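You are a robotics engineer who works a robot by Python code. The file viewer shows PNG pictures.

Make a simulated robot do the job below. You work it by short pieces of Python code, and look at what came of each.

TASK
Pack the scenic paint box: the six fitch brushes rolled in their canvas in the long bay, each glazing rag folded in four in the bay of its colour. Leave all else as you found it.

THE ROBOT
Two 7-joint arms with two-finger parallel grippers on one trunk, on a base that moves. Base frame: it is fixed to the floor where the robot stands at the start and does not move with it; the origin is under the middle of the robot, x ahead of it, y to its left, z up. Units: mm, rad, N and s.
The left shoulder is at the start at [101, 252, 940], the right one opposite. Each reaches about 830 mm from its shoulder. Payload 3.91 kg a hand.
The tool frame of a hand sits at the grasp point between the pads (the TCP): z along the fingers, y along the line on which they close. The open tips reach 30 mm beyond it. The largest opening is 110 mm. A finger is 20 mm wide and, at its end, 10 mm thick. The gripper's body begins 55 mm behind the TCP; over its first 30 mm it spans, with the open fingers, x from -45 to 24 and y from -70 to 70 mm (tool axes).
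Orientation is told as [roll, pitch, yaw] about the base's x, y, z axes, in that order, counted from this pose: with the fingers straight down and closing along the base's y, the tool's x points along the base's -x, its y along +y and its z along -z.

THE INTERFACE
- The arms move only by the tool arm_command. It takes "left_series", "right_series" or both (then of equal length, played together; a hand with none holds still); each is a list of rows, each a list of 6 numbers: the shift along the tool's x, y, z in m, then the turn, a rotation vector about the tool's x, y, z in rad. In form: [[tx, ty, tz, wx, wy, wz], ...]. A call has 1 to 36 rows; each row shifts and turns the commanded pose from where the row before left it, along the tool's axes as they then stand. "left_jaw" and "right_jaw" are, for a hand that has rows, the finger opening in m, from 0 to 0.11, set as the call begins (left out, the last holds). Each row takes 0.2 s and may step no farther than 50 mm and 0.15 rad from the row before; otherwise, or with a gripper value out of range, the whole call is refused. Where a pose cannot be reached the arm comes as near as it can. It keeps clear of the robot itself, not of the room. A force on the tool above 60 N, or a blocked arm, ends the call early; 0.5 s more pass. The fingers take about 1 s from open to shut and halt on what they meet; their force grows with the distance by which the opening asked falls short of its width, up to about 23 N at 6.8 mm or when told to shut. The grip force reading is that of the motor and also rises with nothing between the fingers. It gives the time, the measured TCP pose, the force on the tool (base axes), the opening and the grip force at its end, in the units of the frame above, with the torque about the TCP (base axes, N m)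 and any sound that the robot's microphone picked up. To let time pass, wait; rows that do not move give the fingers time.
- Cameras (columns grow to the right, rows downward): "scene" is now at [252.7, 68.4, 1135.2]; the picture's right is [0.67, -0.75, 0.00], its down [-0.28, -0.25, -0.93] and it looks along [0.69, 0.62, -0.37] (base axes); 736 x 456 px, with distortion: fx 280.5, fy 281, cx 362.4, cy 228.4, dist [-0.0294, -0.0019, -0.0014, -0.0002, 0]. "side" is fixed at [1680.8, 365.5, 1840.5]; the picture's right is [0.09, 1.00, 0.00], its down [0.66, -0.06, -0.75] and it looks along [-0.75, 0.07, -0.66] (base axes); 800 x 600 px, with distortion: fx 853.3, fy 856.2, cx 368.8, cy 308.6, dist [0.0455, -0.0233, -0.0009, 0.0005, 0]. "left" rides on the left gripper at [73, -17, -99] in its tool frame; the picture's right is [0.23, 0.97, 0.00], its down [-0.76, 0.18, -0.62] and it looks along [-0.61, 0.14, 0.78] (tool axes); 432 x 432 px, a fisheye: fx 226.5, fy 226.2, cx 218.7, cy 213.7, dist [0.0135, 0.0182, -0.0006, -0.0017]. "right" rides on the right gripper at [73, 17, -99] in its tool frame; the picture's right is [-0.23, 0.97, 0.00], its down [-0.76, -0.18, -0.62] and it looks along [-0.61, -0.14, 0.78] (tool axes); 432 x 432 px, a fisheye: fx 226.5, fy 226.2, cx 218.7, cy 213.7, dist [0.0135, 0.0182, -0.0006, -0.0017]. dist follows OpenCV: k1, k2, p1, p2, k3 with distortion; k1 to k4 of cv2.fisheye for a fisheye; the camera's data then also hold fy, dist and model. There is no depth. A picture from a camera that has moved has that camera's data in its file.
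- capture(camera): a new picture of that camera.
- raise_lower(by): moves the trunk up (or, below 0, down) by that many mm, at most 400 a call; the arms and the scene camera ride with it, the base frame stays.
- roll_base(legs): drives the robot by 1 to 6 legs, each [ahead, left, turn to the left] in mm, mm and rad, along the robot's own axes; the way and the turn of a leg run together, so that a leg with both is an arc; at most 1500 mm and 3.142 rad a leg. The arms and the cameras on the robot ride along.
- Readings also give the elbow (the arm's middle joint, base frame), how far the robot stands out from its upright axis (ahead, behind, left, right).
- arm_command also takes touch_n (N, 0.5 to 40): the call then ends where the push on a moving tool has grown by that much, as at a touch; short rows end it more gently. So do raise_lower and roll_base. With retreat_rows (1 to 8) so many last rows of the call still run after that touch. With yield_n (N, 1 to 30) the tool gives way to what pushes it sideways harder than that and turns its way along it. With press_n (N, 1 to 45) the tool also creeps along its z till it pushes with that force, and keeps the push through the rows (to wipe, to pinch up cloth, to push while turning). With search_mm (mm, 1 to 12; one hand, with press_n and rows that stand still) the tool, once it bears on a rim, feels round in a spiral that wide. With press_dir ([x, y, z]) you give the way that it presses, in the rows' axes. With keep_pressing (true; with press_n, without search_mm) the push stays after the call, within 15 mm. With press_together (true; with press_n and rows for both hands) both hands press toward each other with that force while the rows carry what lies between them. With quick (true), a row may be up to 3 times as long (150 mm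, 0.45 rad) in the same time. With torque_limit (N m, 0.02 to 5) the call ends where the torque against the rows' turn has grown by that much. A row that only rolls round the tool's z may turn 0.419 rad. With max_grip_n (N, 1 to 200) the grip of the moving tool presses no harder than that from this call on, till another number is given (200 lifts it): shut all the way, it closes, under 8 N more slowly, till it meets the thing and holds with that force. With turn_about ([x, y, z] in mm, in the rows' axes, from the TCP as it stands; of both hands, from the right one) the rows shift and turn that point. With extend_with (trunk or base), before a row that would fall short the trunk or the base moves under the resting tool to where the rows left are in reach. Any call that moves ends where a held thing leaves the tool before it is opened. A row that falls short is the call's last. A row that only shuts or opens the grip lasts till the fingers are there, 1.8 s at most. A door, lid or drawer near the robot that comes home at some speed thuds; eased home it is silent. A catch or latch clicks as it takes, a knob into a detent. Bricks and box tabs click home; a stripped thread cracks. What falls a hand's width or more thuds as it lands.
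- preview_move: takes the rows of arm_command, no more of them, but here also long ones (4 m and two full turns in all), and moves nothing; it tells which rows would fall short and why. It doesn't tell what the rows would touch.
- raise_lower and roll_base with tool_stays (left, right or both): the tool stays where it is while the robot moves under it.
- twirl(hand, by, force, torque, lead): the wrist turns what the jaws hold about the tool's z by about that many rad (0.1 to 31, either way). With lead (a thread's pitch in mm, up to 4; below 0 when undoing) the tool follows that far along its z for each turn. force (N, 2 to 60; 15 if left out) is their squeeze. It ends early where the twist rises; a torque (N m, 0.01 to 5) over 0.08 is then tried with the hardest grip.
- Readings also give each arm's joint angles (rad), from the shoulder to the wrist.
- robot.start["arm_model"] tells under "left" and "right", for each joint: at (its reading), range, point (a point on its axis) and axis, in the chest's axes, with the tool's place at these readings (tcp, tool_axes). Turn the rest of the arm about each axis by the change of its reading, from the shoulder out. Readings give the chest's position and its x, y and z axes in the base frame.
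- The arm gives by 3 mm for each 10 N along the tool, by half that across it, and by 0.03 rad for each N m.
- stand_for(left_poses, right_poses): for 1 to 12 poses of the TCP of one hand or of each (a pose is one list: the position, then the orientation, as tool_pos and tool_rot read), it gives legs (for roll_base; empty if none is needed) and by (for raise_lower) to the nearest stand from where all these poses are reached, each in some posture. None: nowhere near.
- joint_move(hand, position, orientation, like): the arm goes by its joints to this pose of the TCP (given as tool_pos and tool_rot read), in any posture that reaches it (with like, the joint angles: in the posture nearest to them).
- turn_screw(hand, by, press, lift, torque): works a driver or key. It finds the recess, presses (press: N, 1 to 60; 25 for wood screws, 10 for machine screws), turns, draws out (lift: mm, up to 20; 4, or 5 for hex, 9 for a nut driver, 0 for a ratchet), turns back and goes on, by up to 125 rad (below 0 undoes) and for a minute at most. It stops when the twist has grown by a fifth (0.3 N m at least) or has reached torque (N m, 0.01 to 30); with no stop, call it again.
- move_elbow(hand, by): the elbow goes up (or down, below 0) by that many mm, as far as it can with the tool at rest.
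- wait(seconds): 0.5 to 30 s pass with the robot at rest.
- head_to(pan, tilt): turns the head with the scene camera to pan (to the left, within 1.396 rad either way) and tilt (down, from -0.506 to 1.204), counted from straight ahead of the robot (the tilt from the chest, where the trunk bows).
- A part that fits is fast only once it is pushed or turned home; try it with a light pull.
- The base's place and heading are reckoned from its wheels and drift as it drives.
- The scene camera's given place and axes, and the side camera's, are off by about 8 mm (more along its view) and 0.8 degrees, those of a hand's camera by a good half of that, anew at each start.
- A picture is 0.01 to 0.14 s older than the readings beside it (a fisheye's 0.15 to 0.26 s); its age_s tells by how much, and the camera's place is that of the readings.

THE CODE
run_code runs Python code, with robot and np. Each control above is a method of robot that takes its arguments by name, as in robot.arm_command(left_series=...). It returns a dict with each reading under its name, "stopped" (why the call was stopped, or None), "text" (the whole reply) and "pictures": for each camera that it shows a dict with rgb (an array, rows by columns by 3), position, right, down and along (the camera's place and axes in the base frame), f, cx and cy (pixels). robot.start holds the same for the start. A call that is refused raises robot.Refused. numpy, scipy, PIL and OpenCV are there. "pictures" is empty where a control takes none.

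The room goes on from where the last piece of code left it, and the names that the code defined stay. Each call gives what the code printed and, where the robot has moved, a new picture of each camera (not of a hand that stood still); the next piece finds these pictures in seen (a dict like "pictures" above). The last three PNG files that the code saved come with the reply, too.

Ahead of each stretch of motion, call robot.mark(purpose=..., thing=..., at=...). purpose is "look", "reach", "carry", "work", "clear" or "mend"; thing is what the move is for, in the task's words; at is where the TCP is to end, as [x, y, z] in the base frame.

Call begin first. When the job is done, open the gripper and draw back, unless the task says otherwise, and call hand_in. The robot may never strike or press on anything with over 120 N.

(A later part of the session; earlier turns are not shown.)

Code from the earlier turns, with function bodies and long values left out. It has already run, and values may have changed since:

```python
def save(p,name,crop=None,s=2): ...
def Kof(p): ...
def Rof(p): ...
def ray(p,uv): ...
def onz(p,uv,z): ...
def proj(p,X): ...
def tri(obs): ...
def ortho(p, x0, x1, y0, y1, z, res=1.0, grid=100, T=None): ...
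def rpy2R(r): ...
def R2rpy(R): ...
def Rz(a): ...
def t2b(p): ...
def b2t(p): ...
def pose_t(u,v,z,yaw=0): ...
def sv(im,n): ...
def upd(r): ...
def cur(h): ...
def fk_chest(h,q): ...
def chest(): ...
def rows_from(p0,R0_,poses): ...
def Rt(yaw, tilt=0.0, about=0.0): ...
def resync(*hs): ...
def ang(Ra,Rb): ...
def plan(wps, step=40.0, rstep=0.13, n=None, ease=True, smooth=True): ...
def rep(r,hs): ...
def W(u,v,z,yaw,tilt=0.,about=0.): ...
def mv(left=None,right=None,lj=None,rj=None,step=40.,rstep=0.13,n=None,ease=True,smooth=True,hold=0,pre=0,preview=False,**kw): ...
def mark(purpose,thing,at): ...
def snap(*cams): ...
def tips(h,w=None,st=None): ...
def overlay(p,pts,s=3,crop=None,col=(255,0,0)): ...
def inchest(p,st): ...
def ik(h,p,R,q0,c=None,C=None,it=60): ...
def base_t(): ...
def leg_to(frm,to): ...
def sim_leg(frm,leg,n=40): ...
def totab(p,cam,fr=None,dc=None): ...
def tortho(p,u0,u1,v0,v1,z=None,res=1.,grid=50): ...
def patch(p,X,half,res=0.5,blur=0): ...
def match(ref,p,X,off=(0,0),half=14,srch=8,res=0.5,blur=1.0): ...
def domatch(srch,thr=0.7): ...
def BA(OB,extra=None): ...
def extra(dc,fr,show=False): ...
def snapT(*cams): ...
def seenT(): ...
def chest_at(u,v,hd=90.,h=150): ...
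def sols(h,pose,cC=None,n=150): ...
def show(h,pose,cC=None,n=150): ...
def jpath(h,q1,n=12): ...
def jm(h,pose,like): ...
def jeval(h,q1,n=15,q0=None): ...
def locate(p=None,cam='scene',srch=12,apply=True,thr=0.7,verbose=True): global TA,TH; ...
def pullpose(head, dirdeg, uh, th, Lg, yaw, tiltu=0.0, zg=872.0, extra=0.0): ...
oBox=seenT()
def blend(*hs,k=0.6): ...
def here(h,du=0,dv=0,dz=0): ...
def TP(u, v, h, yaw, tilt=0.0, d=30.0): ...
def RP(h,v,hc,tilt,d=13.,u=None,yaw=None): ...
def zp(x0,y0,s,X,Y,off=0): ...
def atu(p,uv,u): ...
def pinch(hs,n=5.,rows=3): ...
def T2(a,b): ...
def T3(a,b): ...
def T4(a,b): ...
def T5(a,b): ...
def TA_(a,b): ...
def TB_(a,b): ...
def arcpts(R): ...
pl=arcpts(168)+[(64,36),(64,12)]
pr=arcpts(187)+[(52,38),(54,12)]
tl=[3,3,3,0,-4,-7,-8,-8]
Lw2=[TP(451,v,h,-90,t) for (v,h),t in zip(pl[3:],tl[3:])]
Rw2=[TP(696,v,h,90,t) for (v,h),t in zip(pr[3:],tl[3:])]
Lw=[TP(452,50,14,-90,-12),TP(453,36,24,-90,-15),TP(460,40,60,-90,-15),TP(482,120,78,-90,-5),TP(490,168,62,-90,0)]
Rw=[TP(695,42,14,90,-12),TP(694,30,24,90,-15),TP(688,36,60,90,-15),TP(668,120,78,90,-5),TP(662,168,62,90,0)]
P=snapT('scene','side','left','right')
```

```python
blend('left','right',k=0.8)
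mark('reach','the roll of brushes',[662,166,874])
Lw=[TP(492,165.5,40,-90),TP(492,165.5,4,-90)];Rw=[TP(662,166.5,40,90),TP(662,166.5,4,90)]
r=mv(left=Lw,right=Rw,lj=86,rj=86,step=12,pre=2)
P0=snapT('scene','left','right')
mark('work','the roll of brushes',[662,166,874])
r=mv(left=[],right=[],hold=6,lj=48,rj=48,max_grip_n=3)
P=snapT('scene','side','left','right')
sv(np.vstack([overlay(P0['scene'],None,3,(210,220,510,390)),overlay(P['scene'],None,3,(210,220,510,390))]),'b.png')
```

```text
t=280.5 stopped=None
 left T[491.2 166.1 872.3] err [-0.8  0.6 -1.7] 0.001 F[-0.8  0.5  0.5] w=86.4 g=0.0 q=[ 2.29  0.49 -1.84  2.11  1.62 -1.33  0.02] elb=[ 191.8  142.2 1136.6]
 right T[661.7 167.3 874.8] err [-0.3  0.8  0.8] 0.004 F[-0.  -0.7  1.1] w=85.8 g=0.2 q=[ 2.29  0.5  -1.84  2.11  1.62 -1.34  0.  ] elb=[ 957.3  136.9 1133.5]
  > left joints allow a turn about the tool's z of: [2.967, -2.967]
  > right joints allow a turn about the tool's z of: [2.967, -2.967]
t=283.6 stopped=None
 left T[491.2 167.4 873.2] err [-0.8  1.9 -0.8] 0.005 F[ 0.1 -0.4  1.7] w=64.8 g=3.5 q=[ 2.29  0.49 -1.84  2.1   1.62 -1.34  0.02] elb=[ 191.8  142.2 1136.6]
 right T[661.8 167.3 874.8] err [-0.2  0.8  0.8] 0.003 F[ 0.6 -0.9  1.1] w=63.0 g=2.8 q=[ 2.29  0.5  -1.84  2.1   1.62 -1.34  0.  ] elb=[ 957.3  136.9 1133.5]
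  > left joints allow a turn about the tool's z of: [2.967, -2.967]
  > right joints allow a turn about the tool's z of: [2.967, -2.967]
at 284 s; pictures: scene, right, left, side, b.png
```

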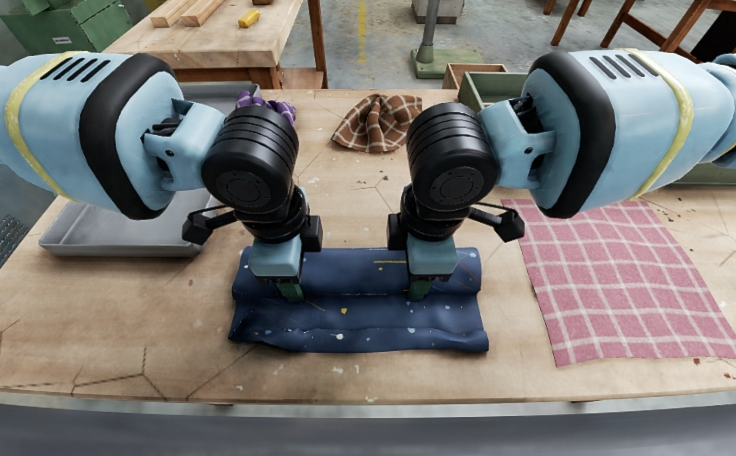

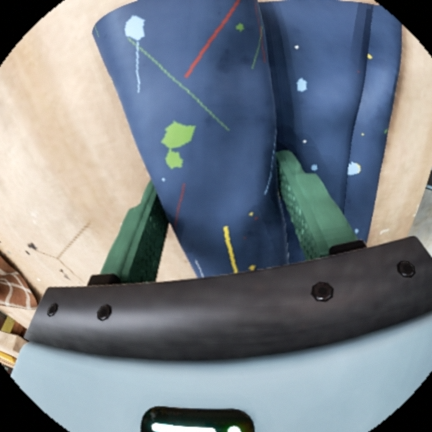

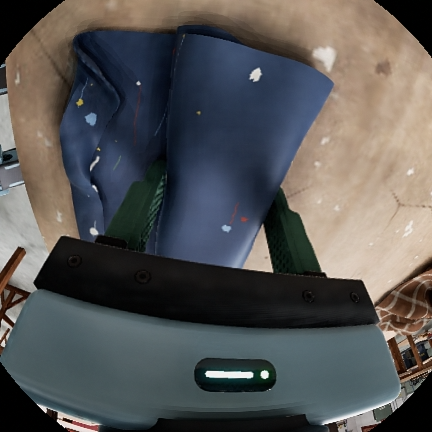

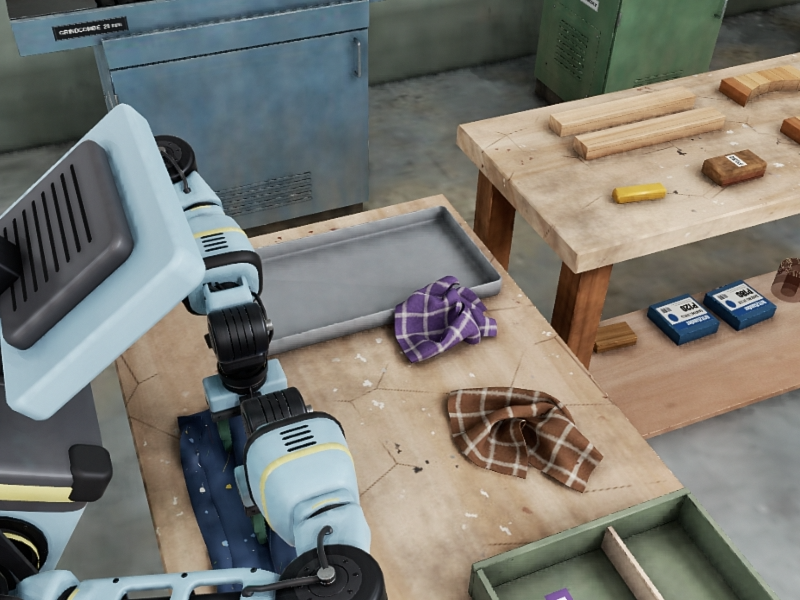

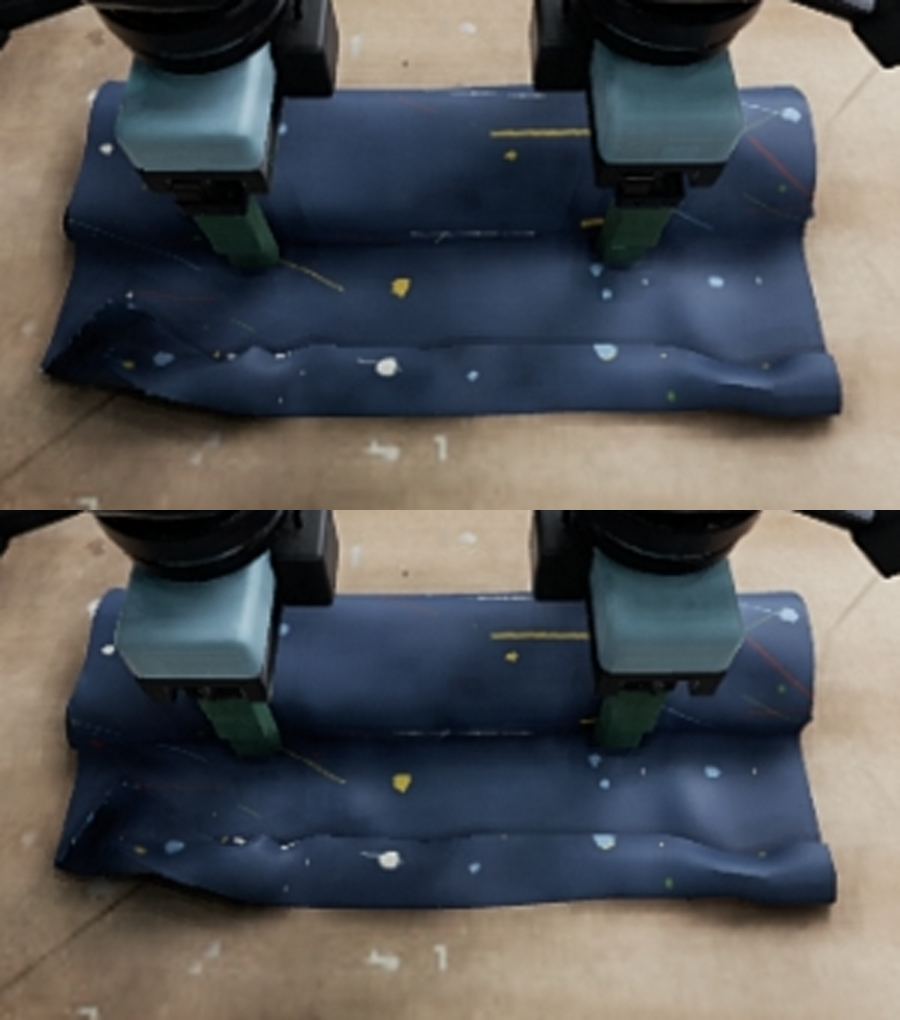

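```python
mark('carry','the roll of brushes',[662,166,900])
r=mv(left=[here('left',0,0,24)],right=[here('right',0,0,24)],lj=30,rj=30,max_grip_n=3.5,n=6,hold=3)
P=snapT('scene','side','left','right')
sv(overlay(P['scene'],None,4,(210,200,510,390)),'b.png')
```

```text
t=286.0 stopped=None
 left T[491.8 166.5 898.3] err [-0.2  1.   0.3] 0.001 F[ 0.7 -0.   0.8] w=44.9 g=0.4 q=[ 2.33  0.5  -1.79  2.11  1.68 -1.37  0.01] elb=[ 188.5  137.  1144.5]
 right T[661.1 168.  899.1] err [-0.9  1.5  1.1] 0.005 F[0.6 1.2 3.4] w=40.2 g=2.3 q=[ 2.34  0.51 -1.81  2.11  1.68 -1.36 -0.01] elb=[ 963.7  130.5 1146.8]
  > left joints allow a turn about the tool's z of: [2.967, -2.967]
  > right joints allow a turn about the tool's z of: [2.967, -2.967]
at 286 s; pictures: scene, right, left, side, b.png
```

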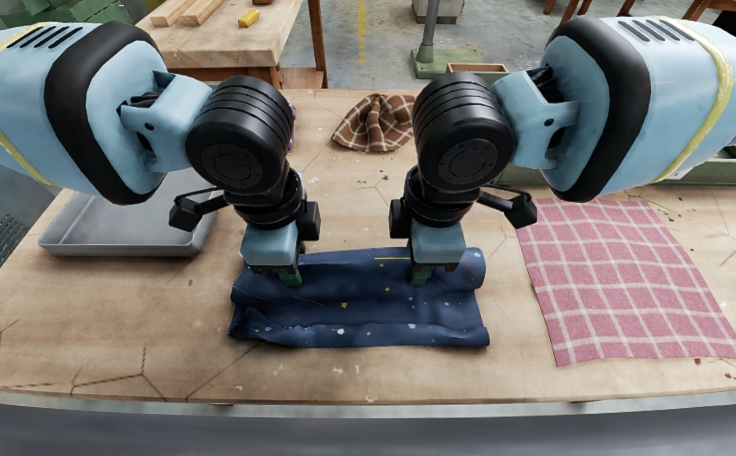

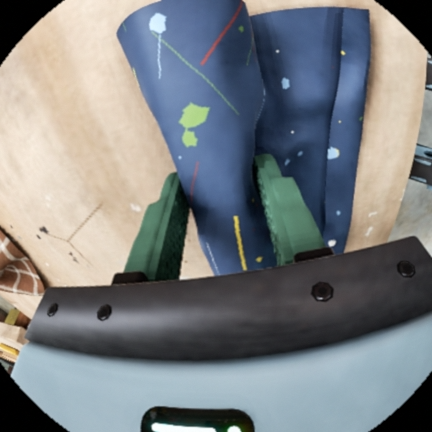

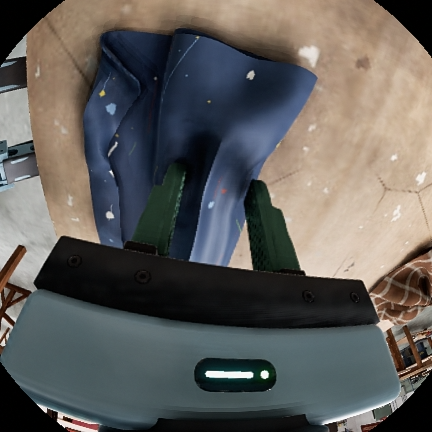

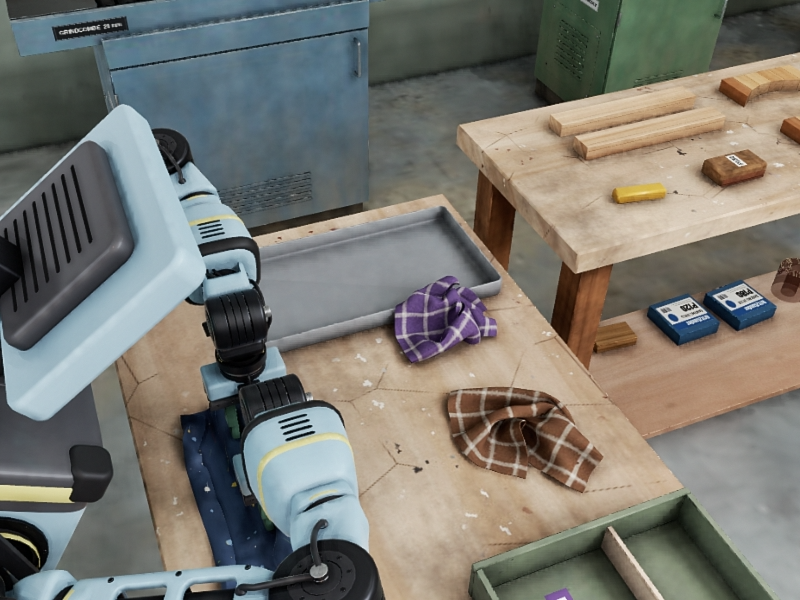

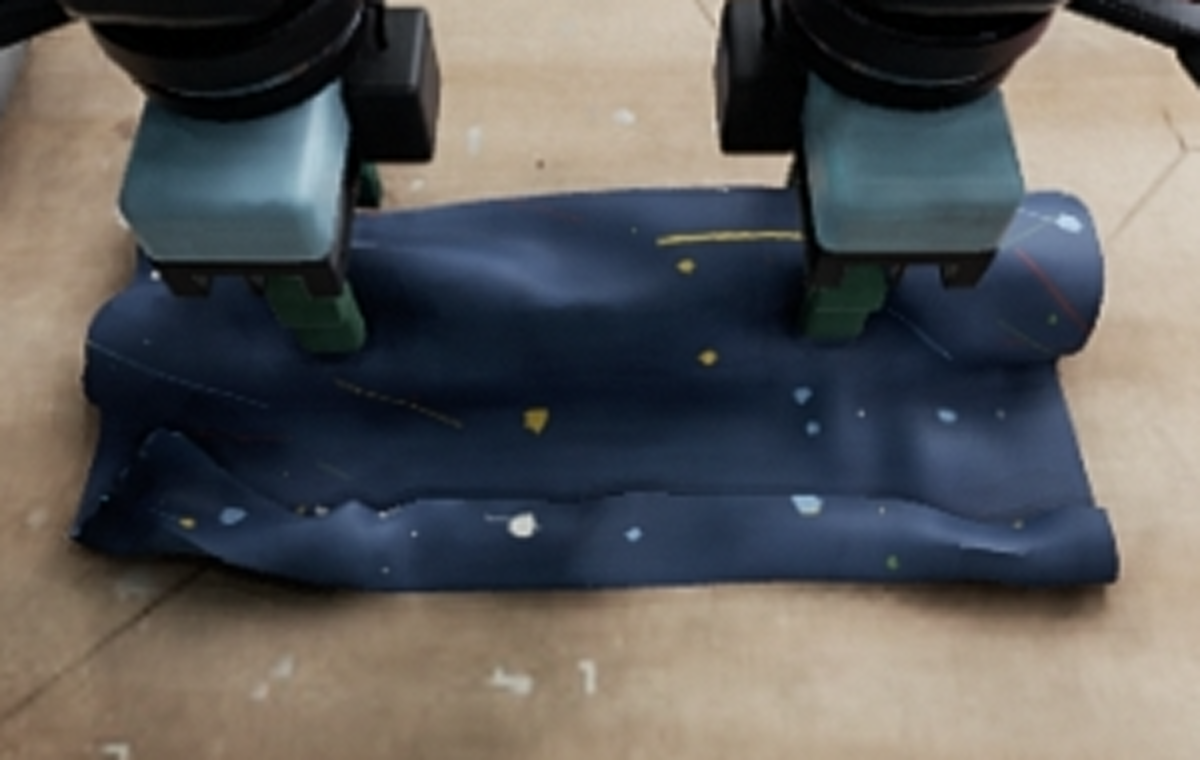

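```python
mark('mend','the roll of brushes',[662,166,873])
r=mv(left=[TP(492,165.5,3,-90)],right=[TP(662,166.5,2,90)],lj=78,rj=78,n=4,pre=3,max_grip_n=200)
P0=snapT('scene','left','right')
r=mv(left=[],right=[],hold=14,lj=20,rj=20,max_grip_n=5)
P=snapT('scene','side','left','right')
sv(np.vstack([overlay(P0['scene'],None,3,(210,220,510,390)),overlay(P['scene'],None,3,(210,220,510,390))]),'b.png')
```

```text
t=288.7 stopped=None
 left T[489.7 166.  873. ] err [-2.3  0.5  0. ] 0.001 F[-0.7  0.5  1.3] w=77.3 g=0.1 q=[ 2.29  0.49 -1.84  2.11  1.62 -1.33  0.02] elb=[ 190.9  141.6 1134.2]
 right T[662.6 167.2 872.6] err [0.6 0.7 0.6] 0.004 F[-0.2 -1.1  1.7] w=78.4 g=0.1 q=[ 2.29  0.5  -1.84  2.11  1.61 -1.33  0.  ] elb=[ 960.6  134.2 1136.5]
  > left joints allow a turn about the tool's z of: [2.967, -2.967]
  > right joints allow a turn about the tool's z of: [2.967, -2.967]
t=293.8 stopped=None
 left T[489.7 165.9 873.1] err [-2.3  0.4  0.1] 0.006 F[0.4 0.4 2.8] w=63.3 g=5.7 q=[ 2.29  0.49 -1.84  2.1   1.62 -1.33  0.02] elb=[ 190.9  145.2 1133.8]
 right T[662.7 166.5 871.7] err [ 0.7  0.  -0.3] 0.007 F[-1.  -0.5 -0.1] w=52.1 g=4.0 q=[ 2.29  0.5  -1.84  2.1   1.62 -1.33  0.  ] elb=[ 963.6  134.8 1132.4]
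  > left joints allow a turn about the tool's z of: [2.967, -2.967]
  > right joints allow a turn about the tool's z of: [2.967, -2.967]
at 294 s; pictures: scene, right, left, side, b.png
```

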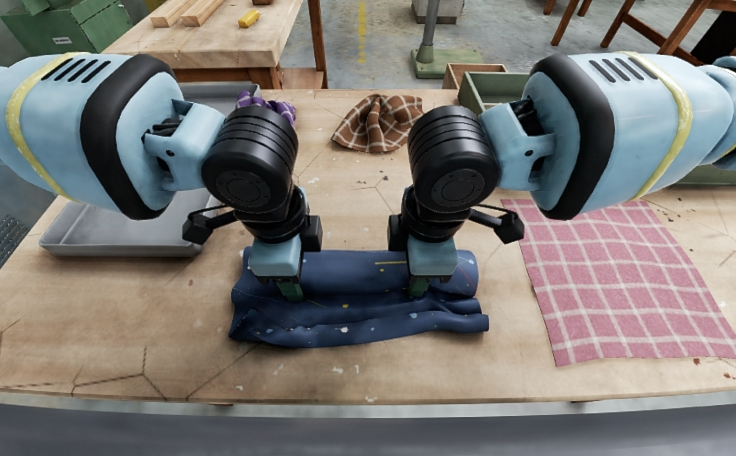

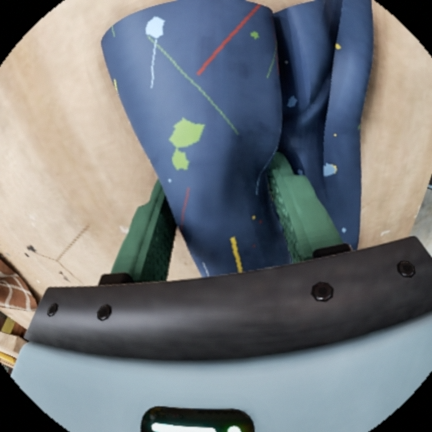

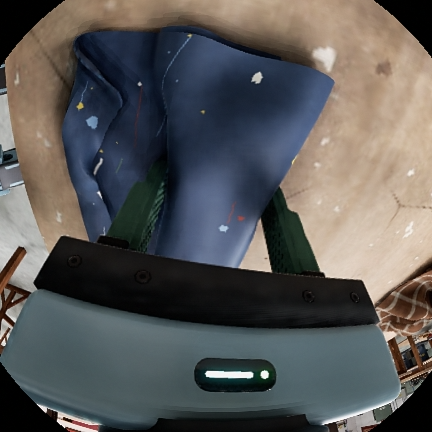

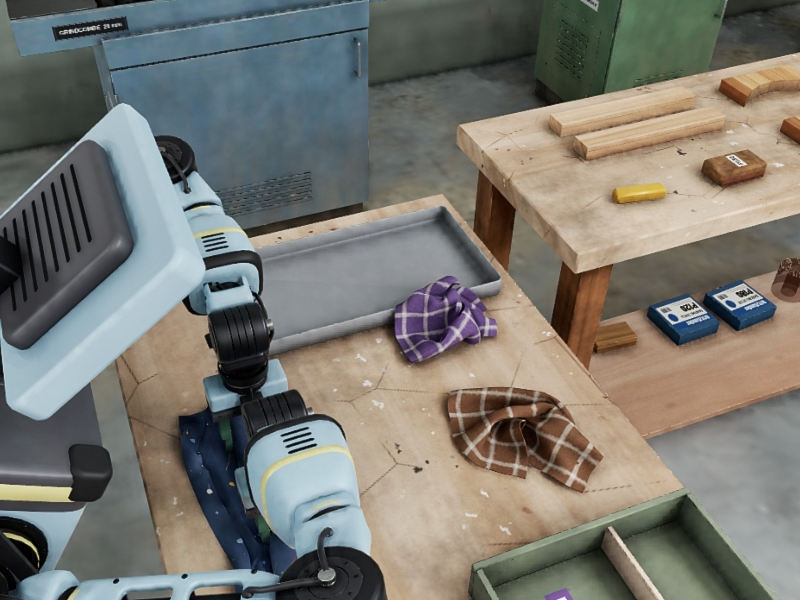

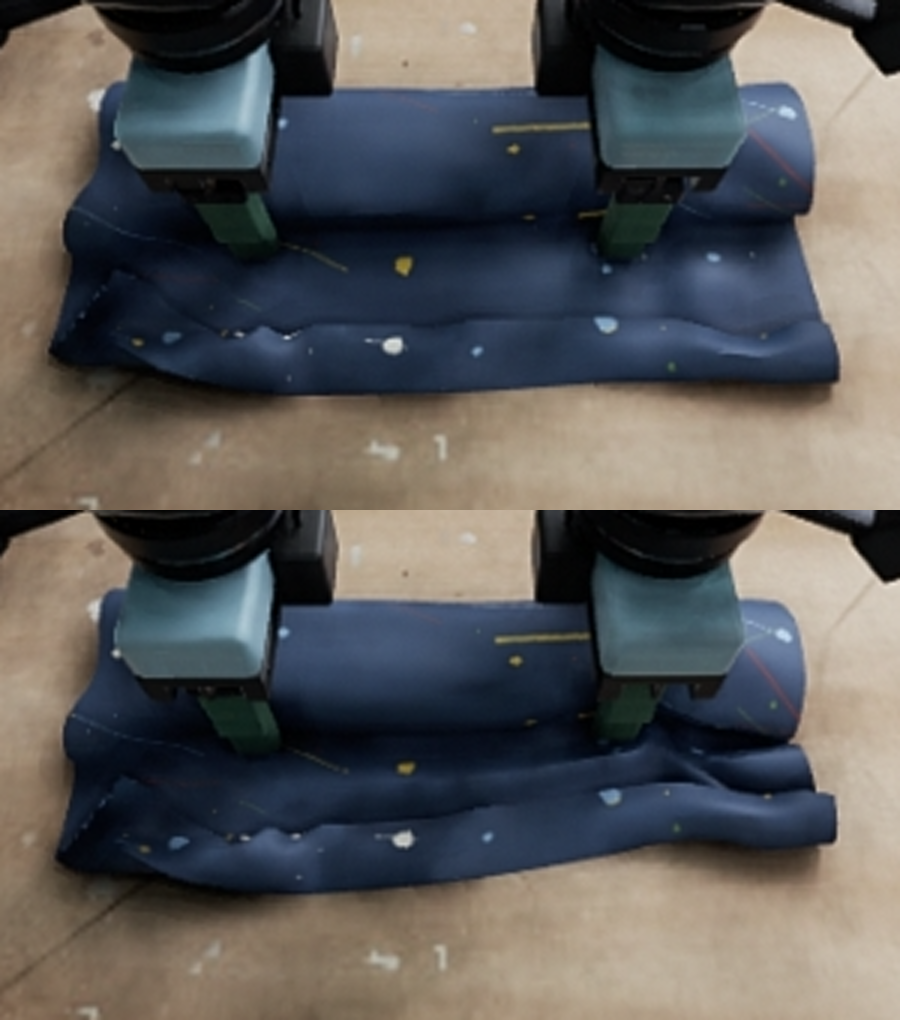

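```python
mark('carry','the roll of brushes',[662,166,900])
r=mv(left=[here('left',0,0,11)],right=[here('right',0,0,11)],n=16,ease=False,hold=2)
P=snapT('scene','side','left','right')
sv(overlay(P['scene'],None,4,(210,200,510,390)),'b.png')
```

```text
t=297.9 stopped=None
 left T[491.2 166.1 884. ] err [-0.8  0.6  0. ] 0.006 F[-0.3  0.2 -1.1] w=62.8 g=5.0 q=[ 2.3   0.49 -1.82  2.1   1.65 -1.35  0.01] elb=[ 190.2  141.  1137.9]
 right T[662.2 166.8 883.2] err [0.2 0.3 0.2] 0.004 F[-0.  -0.1 -1.4] w=51.8 g=3.4 q=[ 2.3   0.51 -1.82  2.11  1.64 -1.35 -0.  ] elb=[ 963.6  136.2 1140.7]
  > left joints allow a turn about the tool's z of: [2.967, -2.967]
  > right joints allow a turn about the tool's z of: [2.967, -2.967]
at 298 s; pictures: scene, right, left, side, b.png
```

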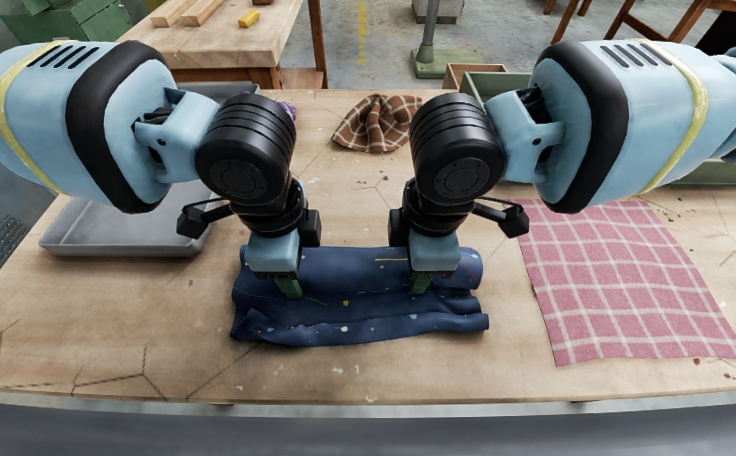

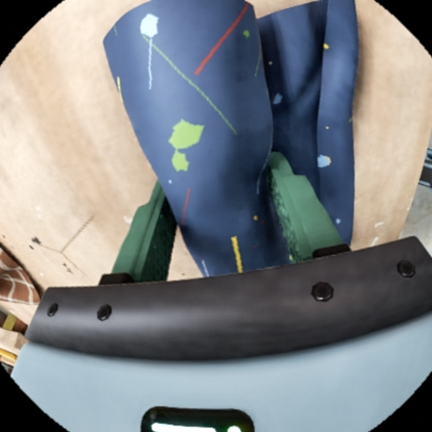

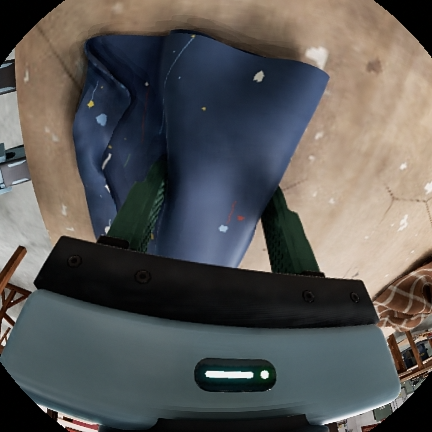

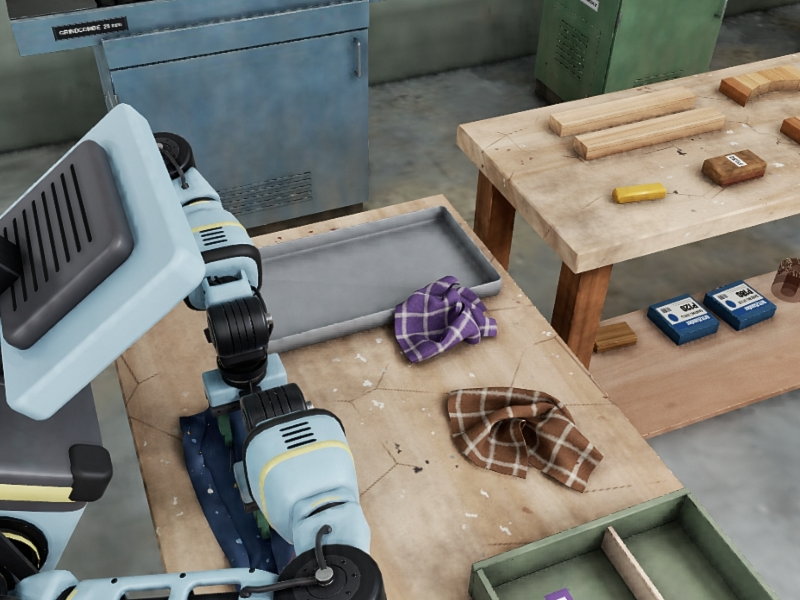

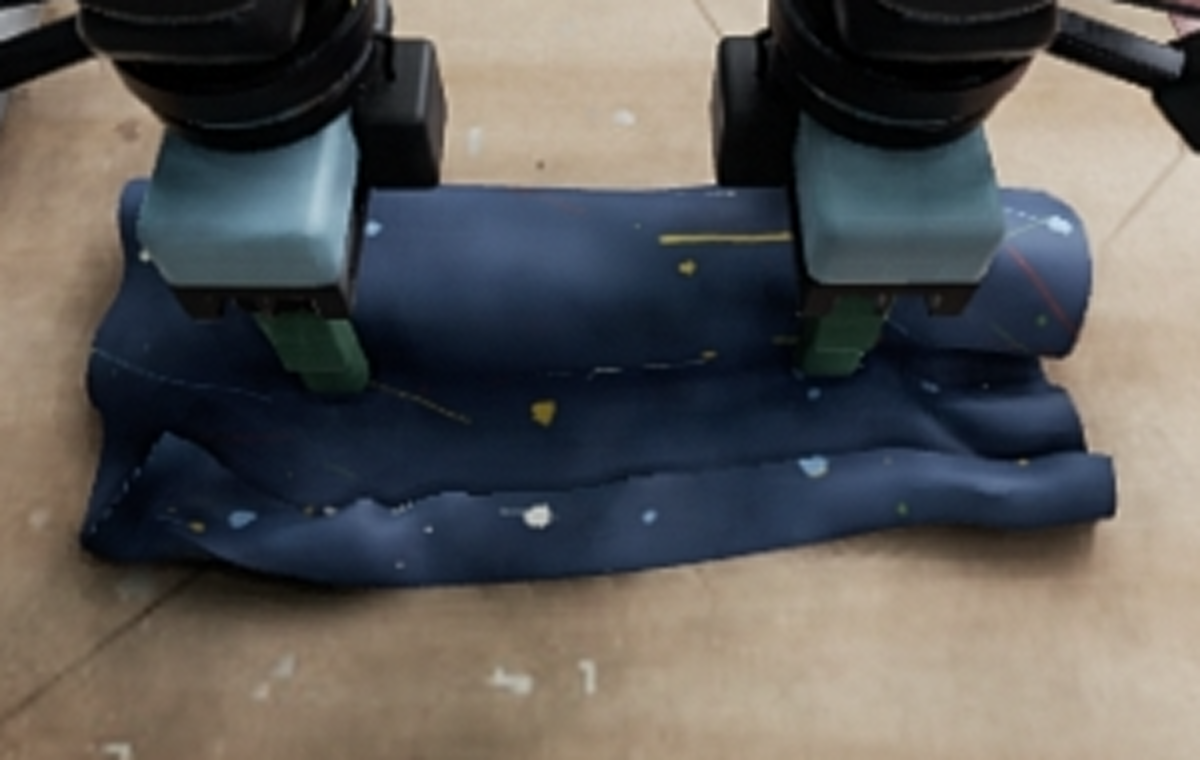

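```python
r=mv(left=[],right=[],hold=6,max_grip_n=8)
P=snapT('scene','side','left','right')
sv(overlay(P['scene'],None,4,(210,200,510,390)),'b.png')
```

```text
t=299.2 stopped=None
 left T[491.2 166.1 883.7] err [-0.8  0.6 -0.3] 0.004 F[ 0.3  0.  -1. ] w=62.7 g=7.2 q=[ 2.3   0.49 -1.82  2.1   1.65 -1.35  0.01] elb=[ 190.2  141.  1137.9]
 right T[662.2 166.9 882.9] err [ 0.2  0.4 -0.1] 0.006 F[-0.7 -0.3 -0.3] w=51.5 g=5.9 q=[ 2.3   0.51 -1.82  2.11  1.64 -1.35 -0.01] elb=[ 961.6  134.6 1138. ]
  > left joints allow a turn about the tool's z of: [2.967, -2.967]
  > right joints allow a turn about the tool's z of: [2.967, -2.967]
at 300 s; pictures: scene, side, b.png
```

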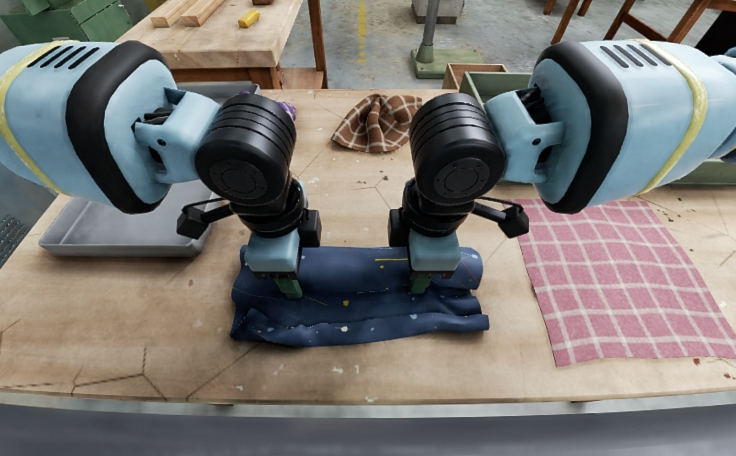

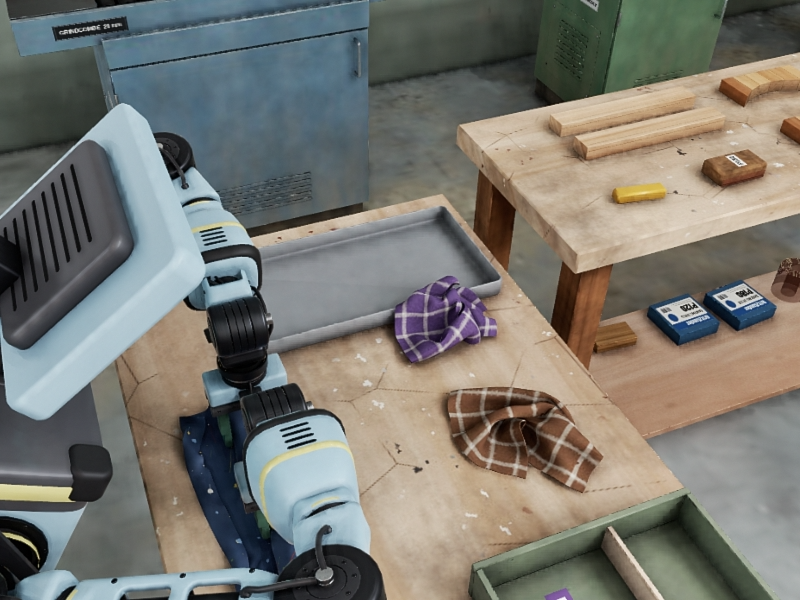

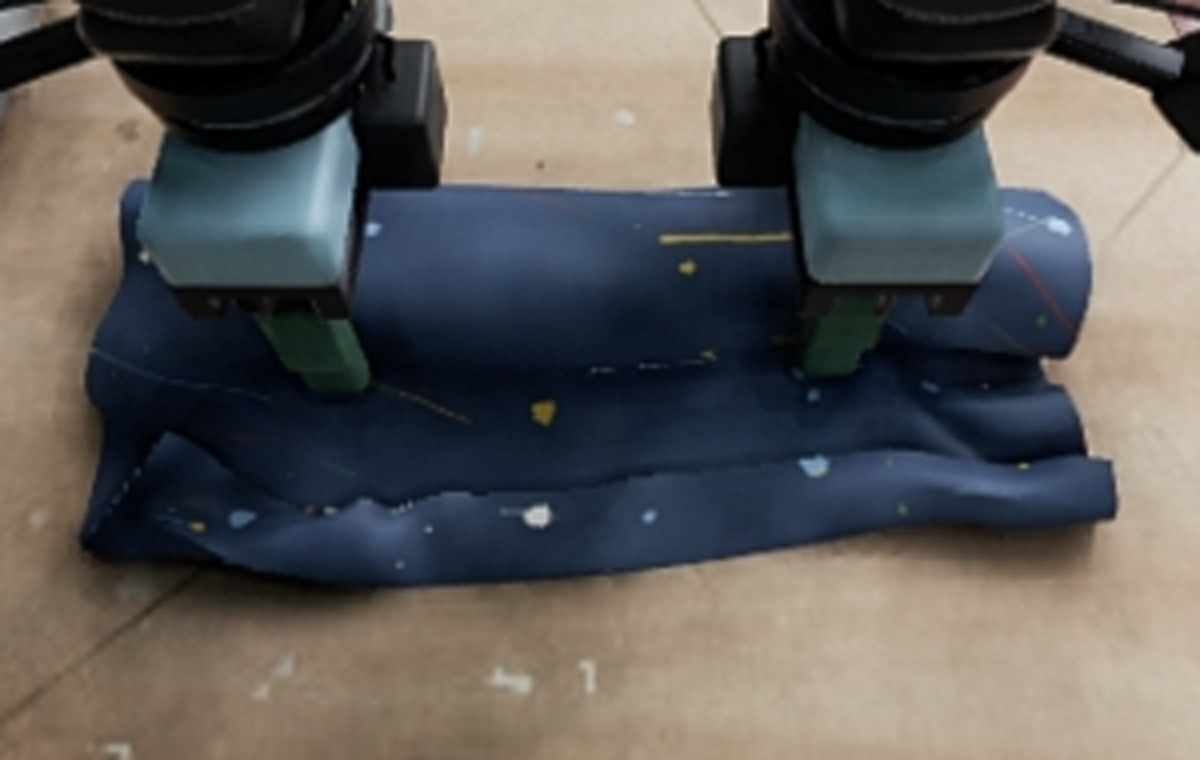

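```python
mark('carry','the roll of brushes',[662,250,995])
r=mv(left=[here('left',0,15,35),here('left',0,85,112)],right=[here('right',0,15,35),here('right',0,85,112)],step=14)
P=snapT('scene','side','left','right')
sv(overlay(P['scene'],None,3,(190,130,540,340)),'b.png')
```

```text
t=302.7 stopped=None
 left T[491.6 251.1 994.5] err [-0.4  0.6 -1.5] 0.003 F[-0.8  0.  -0.7] w=62.7 g=6.5 q=[ 2.43  0.45 -1.68  1.74  1.87 -1.55 -0.29] elb=[ 206.1  135.8 1182.3]
 right T[663.1 250.9 995.7] err [ 1.1 -0.6  0.7] 0.005 F[ 0.3  0.  -1.1] w=51.4 g=6.5 q=[ 2.45  0.46 -1.71  1.75  1.87 -1.53 -0.31] elb=[ 950.6  131.2 1186.4]
  > left joints allow a turn about the tool's z of: [2.618, -3.491]
  > right joints allow a turn about the tool's z of: [3.665, -2.618]
at 303 s; pictures: scene, right, left, side, b.png
```

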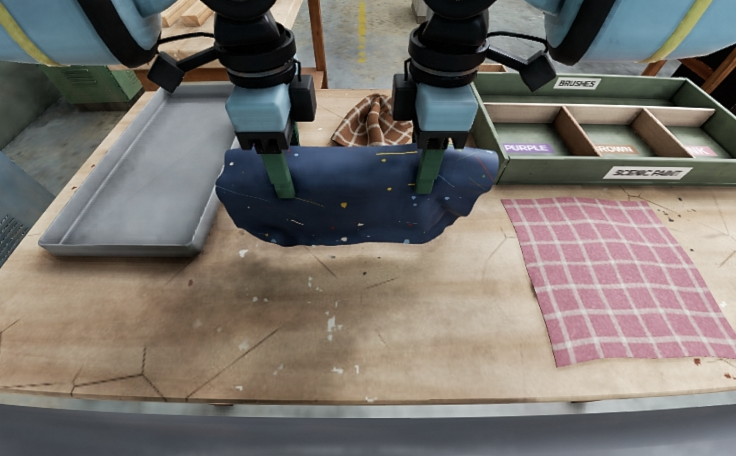

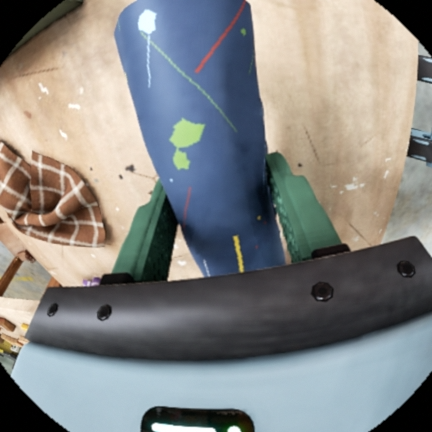

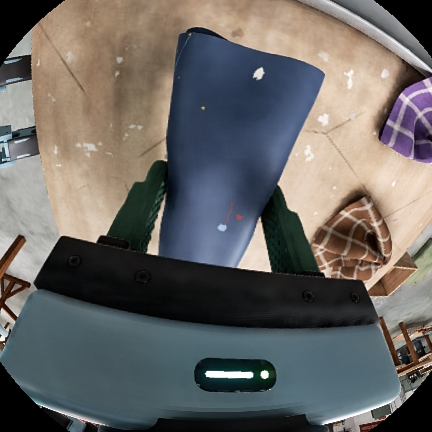

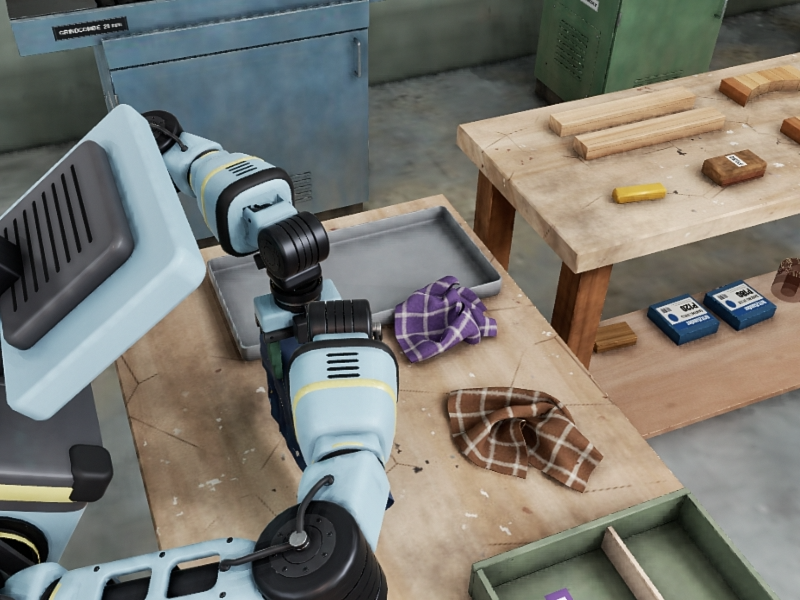

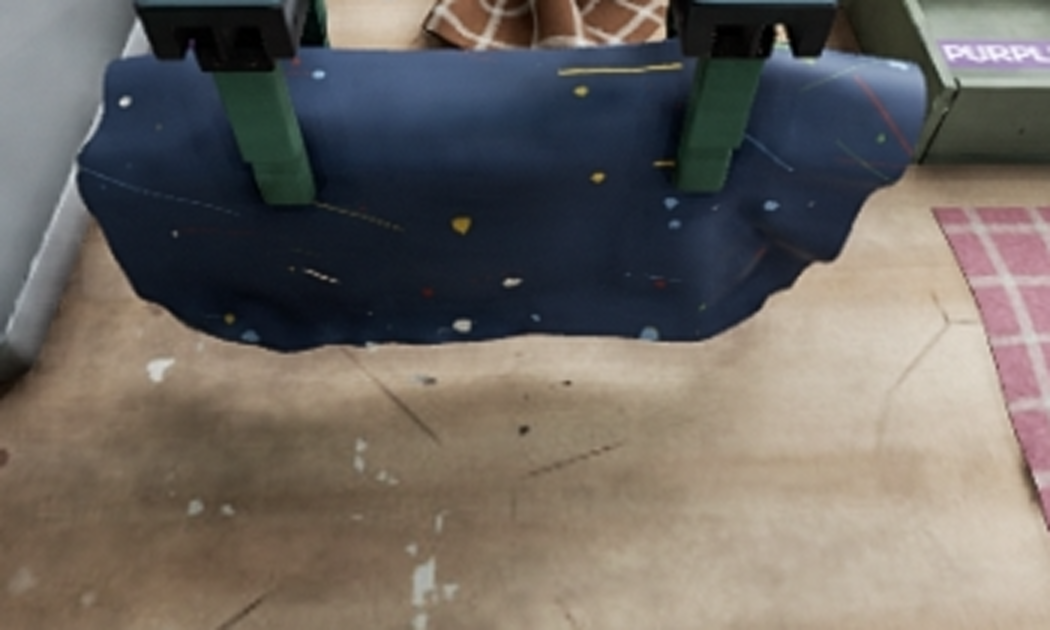

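```python
print(type(oBox),list(oBox.keys()) if isinstance(oBox,dict) else len(oBox))
for k,p in oBox.items(): print(k,p['position'],p['along'])
print([l for l in r['text'].split('\n') if l.startswith(('stands','robot x','chest','trunk'))])
sv(overlay(P['scene'],None,4,(440,55,736,200)),'a.png')
sv(overlay(oBox['right'],None,2.5),'b.png')
sv(overlay(P['side'],None,3,(450,470,800,600)),'c.png')
```

```text
<class 'dict'> ['scene', 'right', 'left', 'side']
scene [ 579.    90.1 1223.8] [ 0.   0.6 -0.8]
right [ 929.1  470.3 1119.5] [-0.1  0.1 -1. ]
left [ 337.7  315.3 1065. ] [ 0.6  0.1 -0.8]
side [1332.5   20.8 1840. ] [-0.7  0.3 -0.7]
['trunk travel left (down, up): [-350.0, 164.0]', 'robot x, y, heading: [1008.6, -88.7, 1.866]', 'stands out: [544.0, 306.0, 433.0, 437.0]', 'chest position: [992.9, -37.0, 1095.5]', 'chest axes: [[-0.2478, 0.8228, -0.5116], [-0.9575, -0.2883, 0.0], [-0.1475, 0.4898, 0.8592]]']
at 303 s; pictures: a.png, b.png, c.png
```

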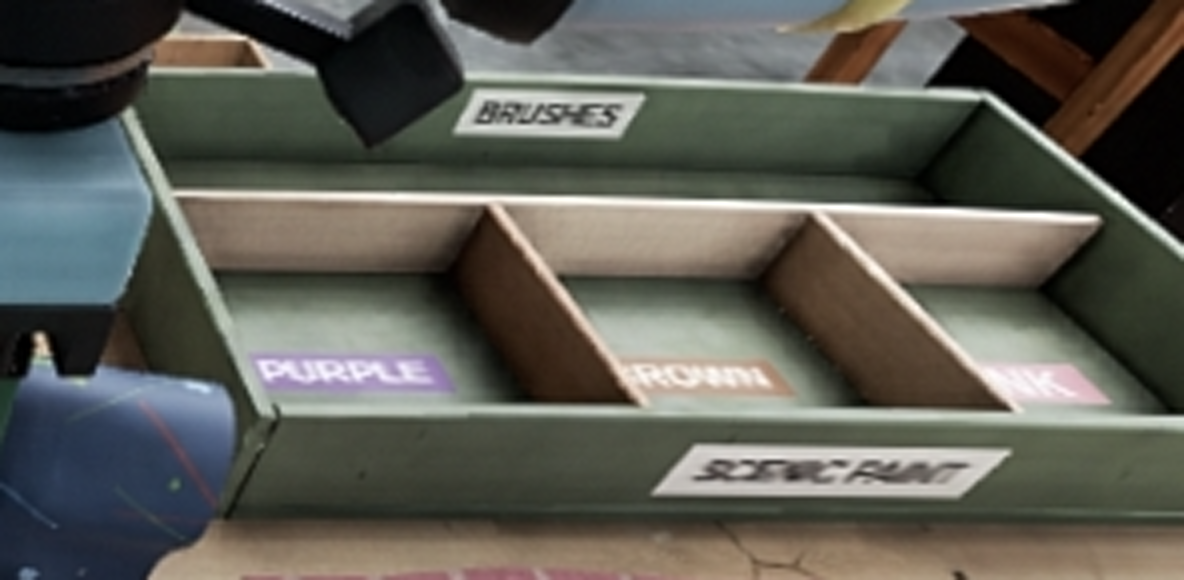

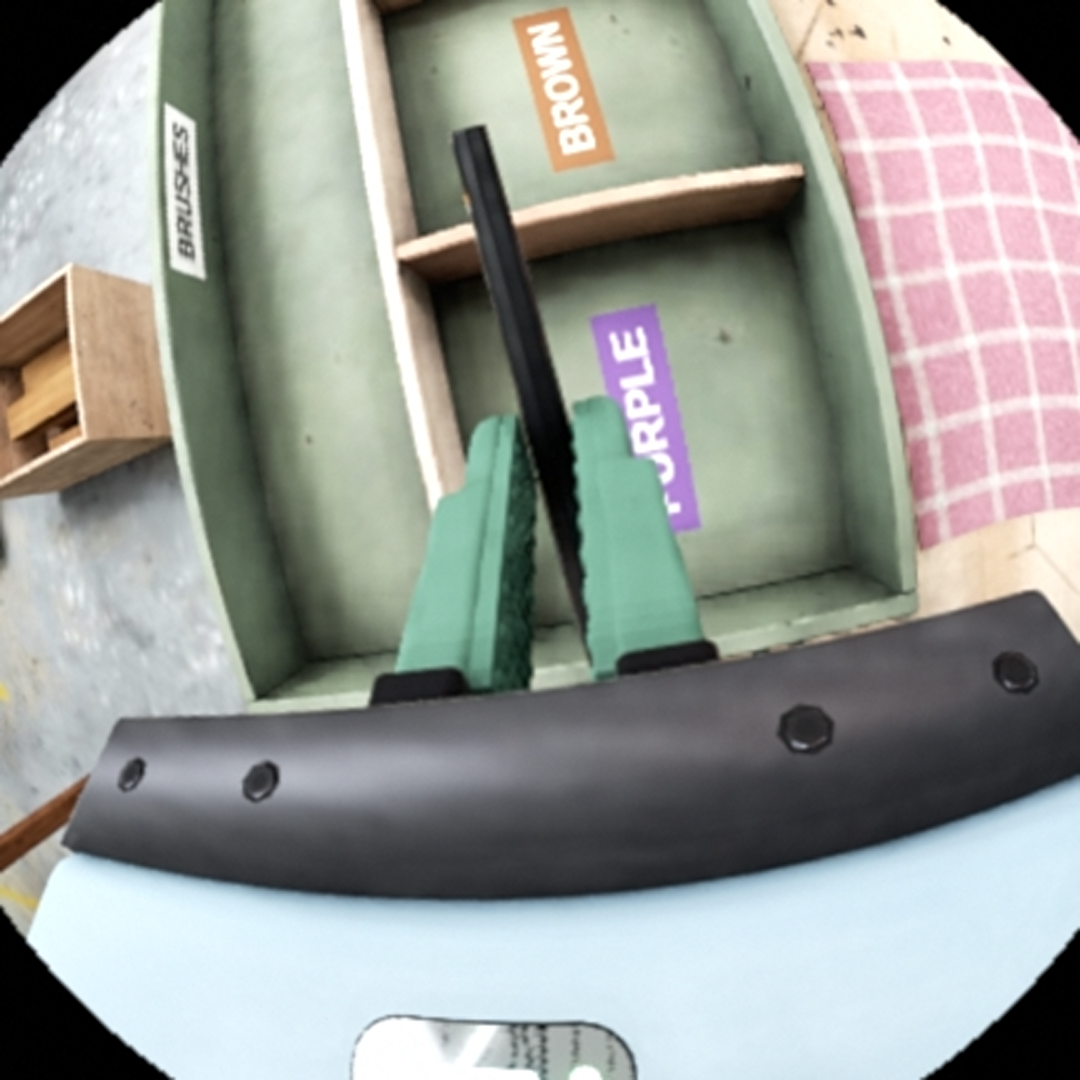

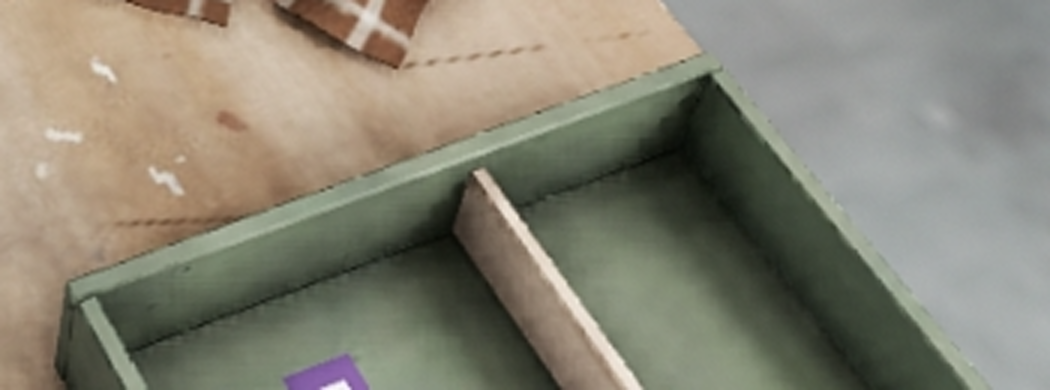

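```python
S,D,R_=P['scene'],P['side'],oBox['right']
s=lambda X,Y:zp(440,55,4,X,Y);d_=lambda X,Y:zp(450,470,3,X,Y);rr=lambda X,Y:zp(0,0,2.5,X,Y)
print('far-left inner top',tri([(D,d_(712,72)),(R_,rr(257,697))]))
print('far-left floor',tri([(D,d_(683,148)),(R_,rr(303,660))]))
print('near-left inner top',tri([(D,d_(95,298)),(R_,rr(903,592))]))
print('T1 top',tri([(S,s(492,206)),(R_,rr(397,254))]))
print('T1 floor',tri([(S,s(447,272)),(R_,rr(430,287))]))
print('purple label far-right',tri([(S,s(437,355)),(R_,rr(591,318))]))
for z in(893,897,900):
    print(z,'div left end',onz(D,d_(472,172),z),onz(D,d_(485,169),z),'div right end',onz(S,s(1098,217),z),'T2',onz(S,s(815,213),z))
for z in(905,908):
    print(z,'far-right inner top',onz(S,s(982,97),z),'far wall mid',onz(S,s(600,80),z), onz(R_,rr(166,250),z),onz(R_,rr(163,50),z))
sv(tortho(R_,800,1200,330,720,897,0.4,20),'a.png')
```

```text
far-left inner top (array([841.2, 673.2, 893.3]), [1.6, 1.6])
far-left floor (array([845.5, 667.5, 847.8]), [0.0, 0.0])
near-left inner top (array([846.3, 361.7, 907.3]), [0.4, 0.4])
T1 top (array([1027.7,  540.6,  894.2]), [0.2, 0.2])
T1 floor (array([1022.9,  539.4,  854. ]), [0.3, 0.3])
purple label far-right (array([988.1, 466.8, 851.9]), [0.6, 0.6])
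893 div left end [844.7 546.2 893. ] [845.5 552.3 893. ] div right end [1406.1  549.8  893. ] T2 [1219.3  542.9  893. ]
897 div left end [846.8 544.  897. ] [847.6 550.  897. ] div right end [1396.2  542.9  897. ] T2 [1211.7  536.1  897. ]
900 div left end [848.4 542.3 900. ] [849.1 548.3 900. ] div right end [1388.8  537.7  900. ] T2 [1206.  531.  900.]
905 far-right inner top [1402.   662.6  905. ] far wall mid [1145.9  665.3  905. ] [1074.9  656.8  905. ] [1211.9  655.7  905. ]
908 far-right inner top [1394.4  656.2  908. ] far wall mid [1140.7  658.9  908. ] [1072.8  654.2  908. ] [1208.   653.1  908. ]
at 303 s; pictures: a.png
```

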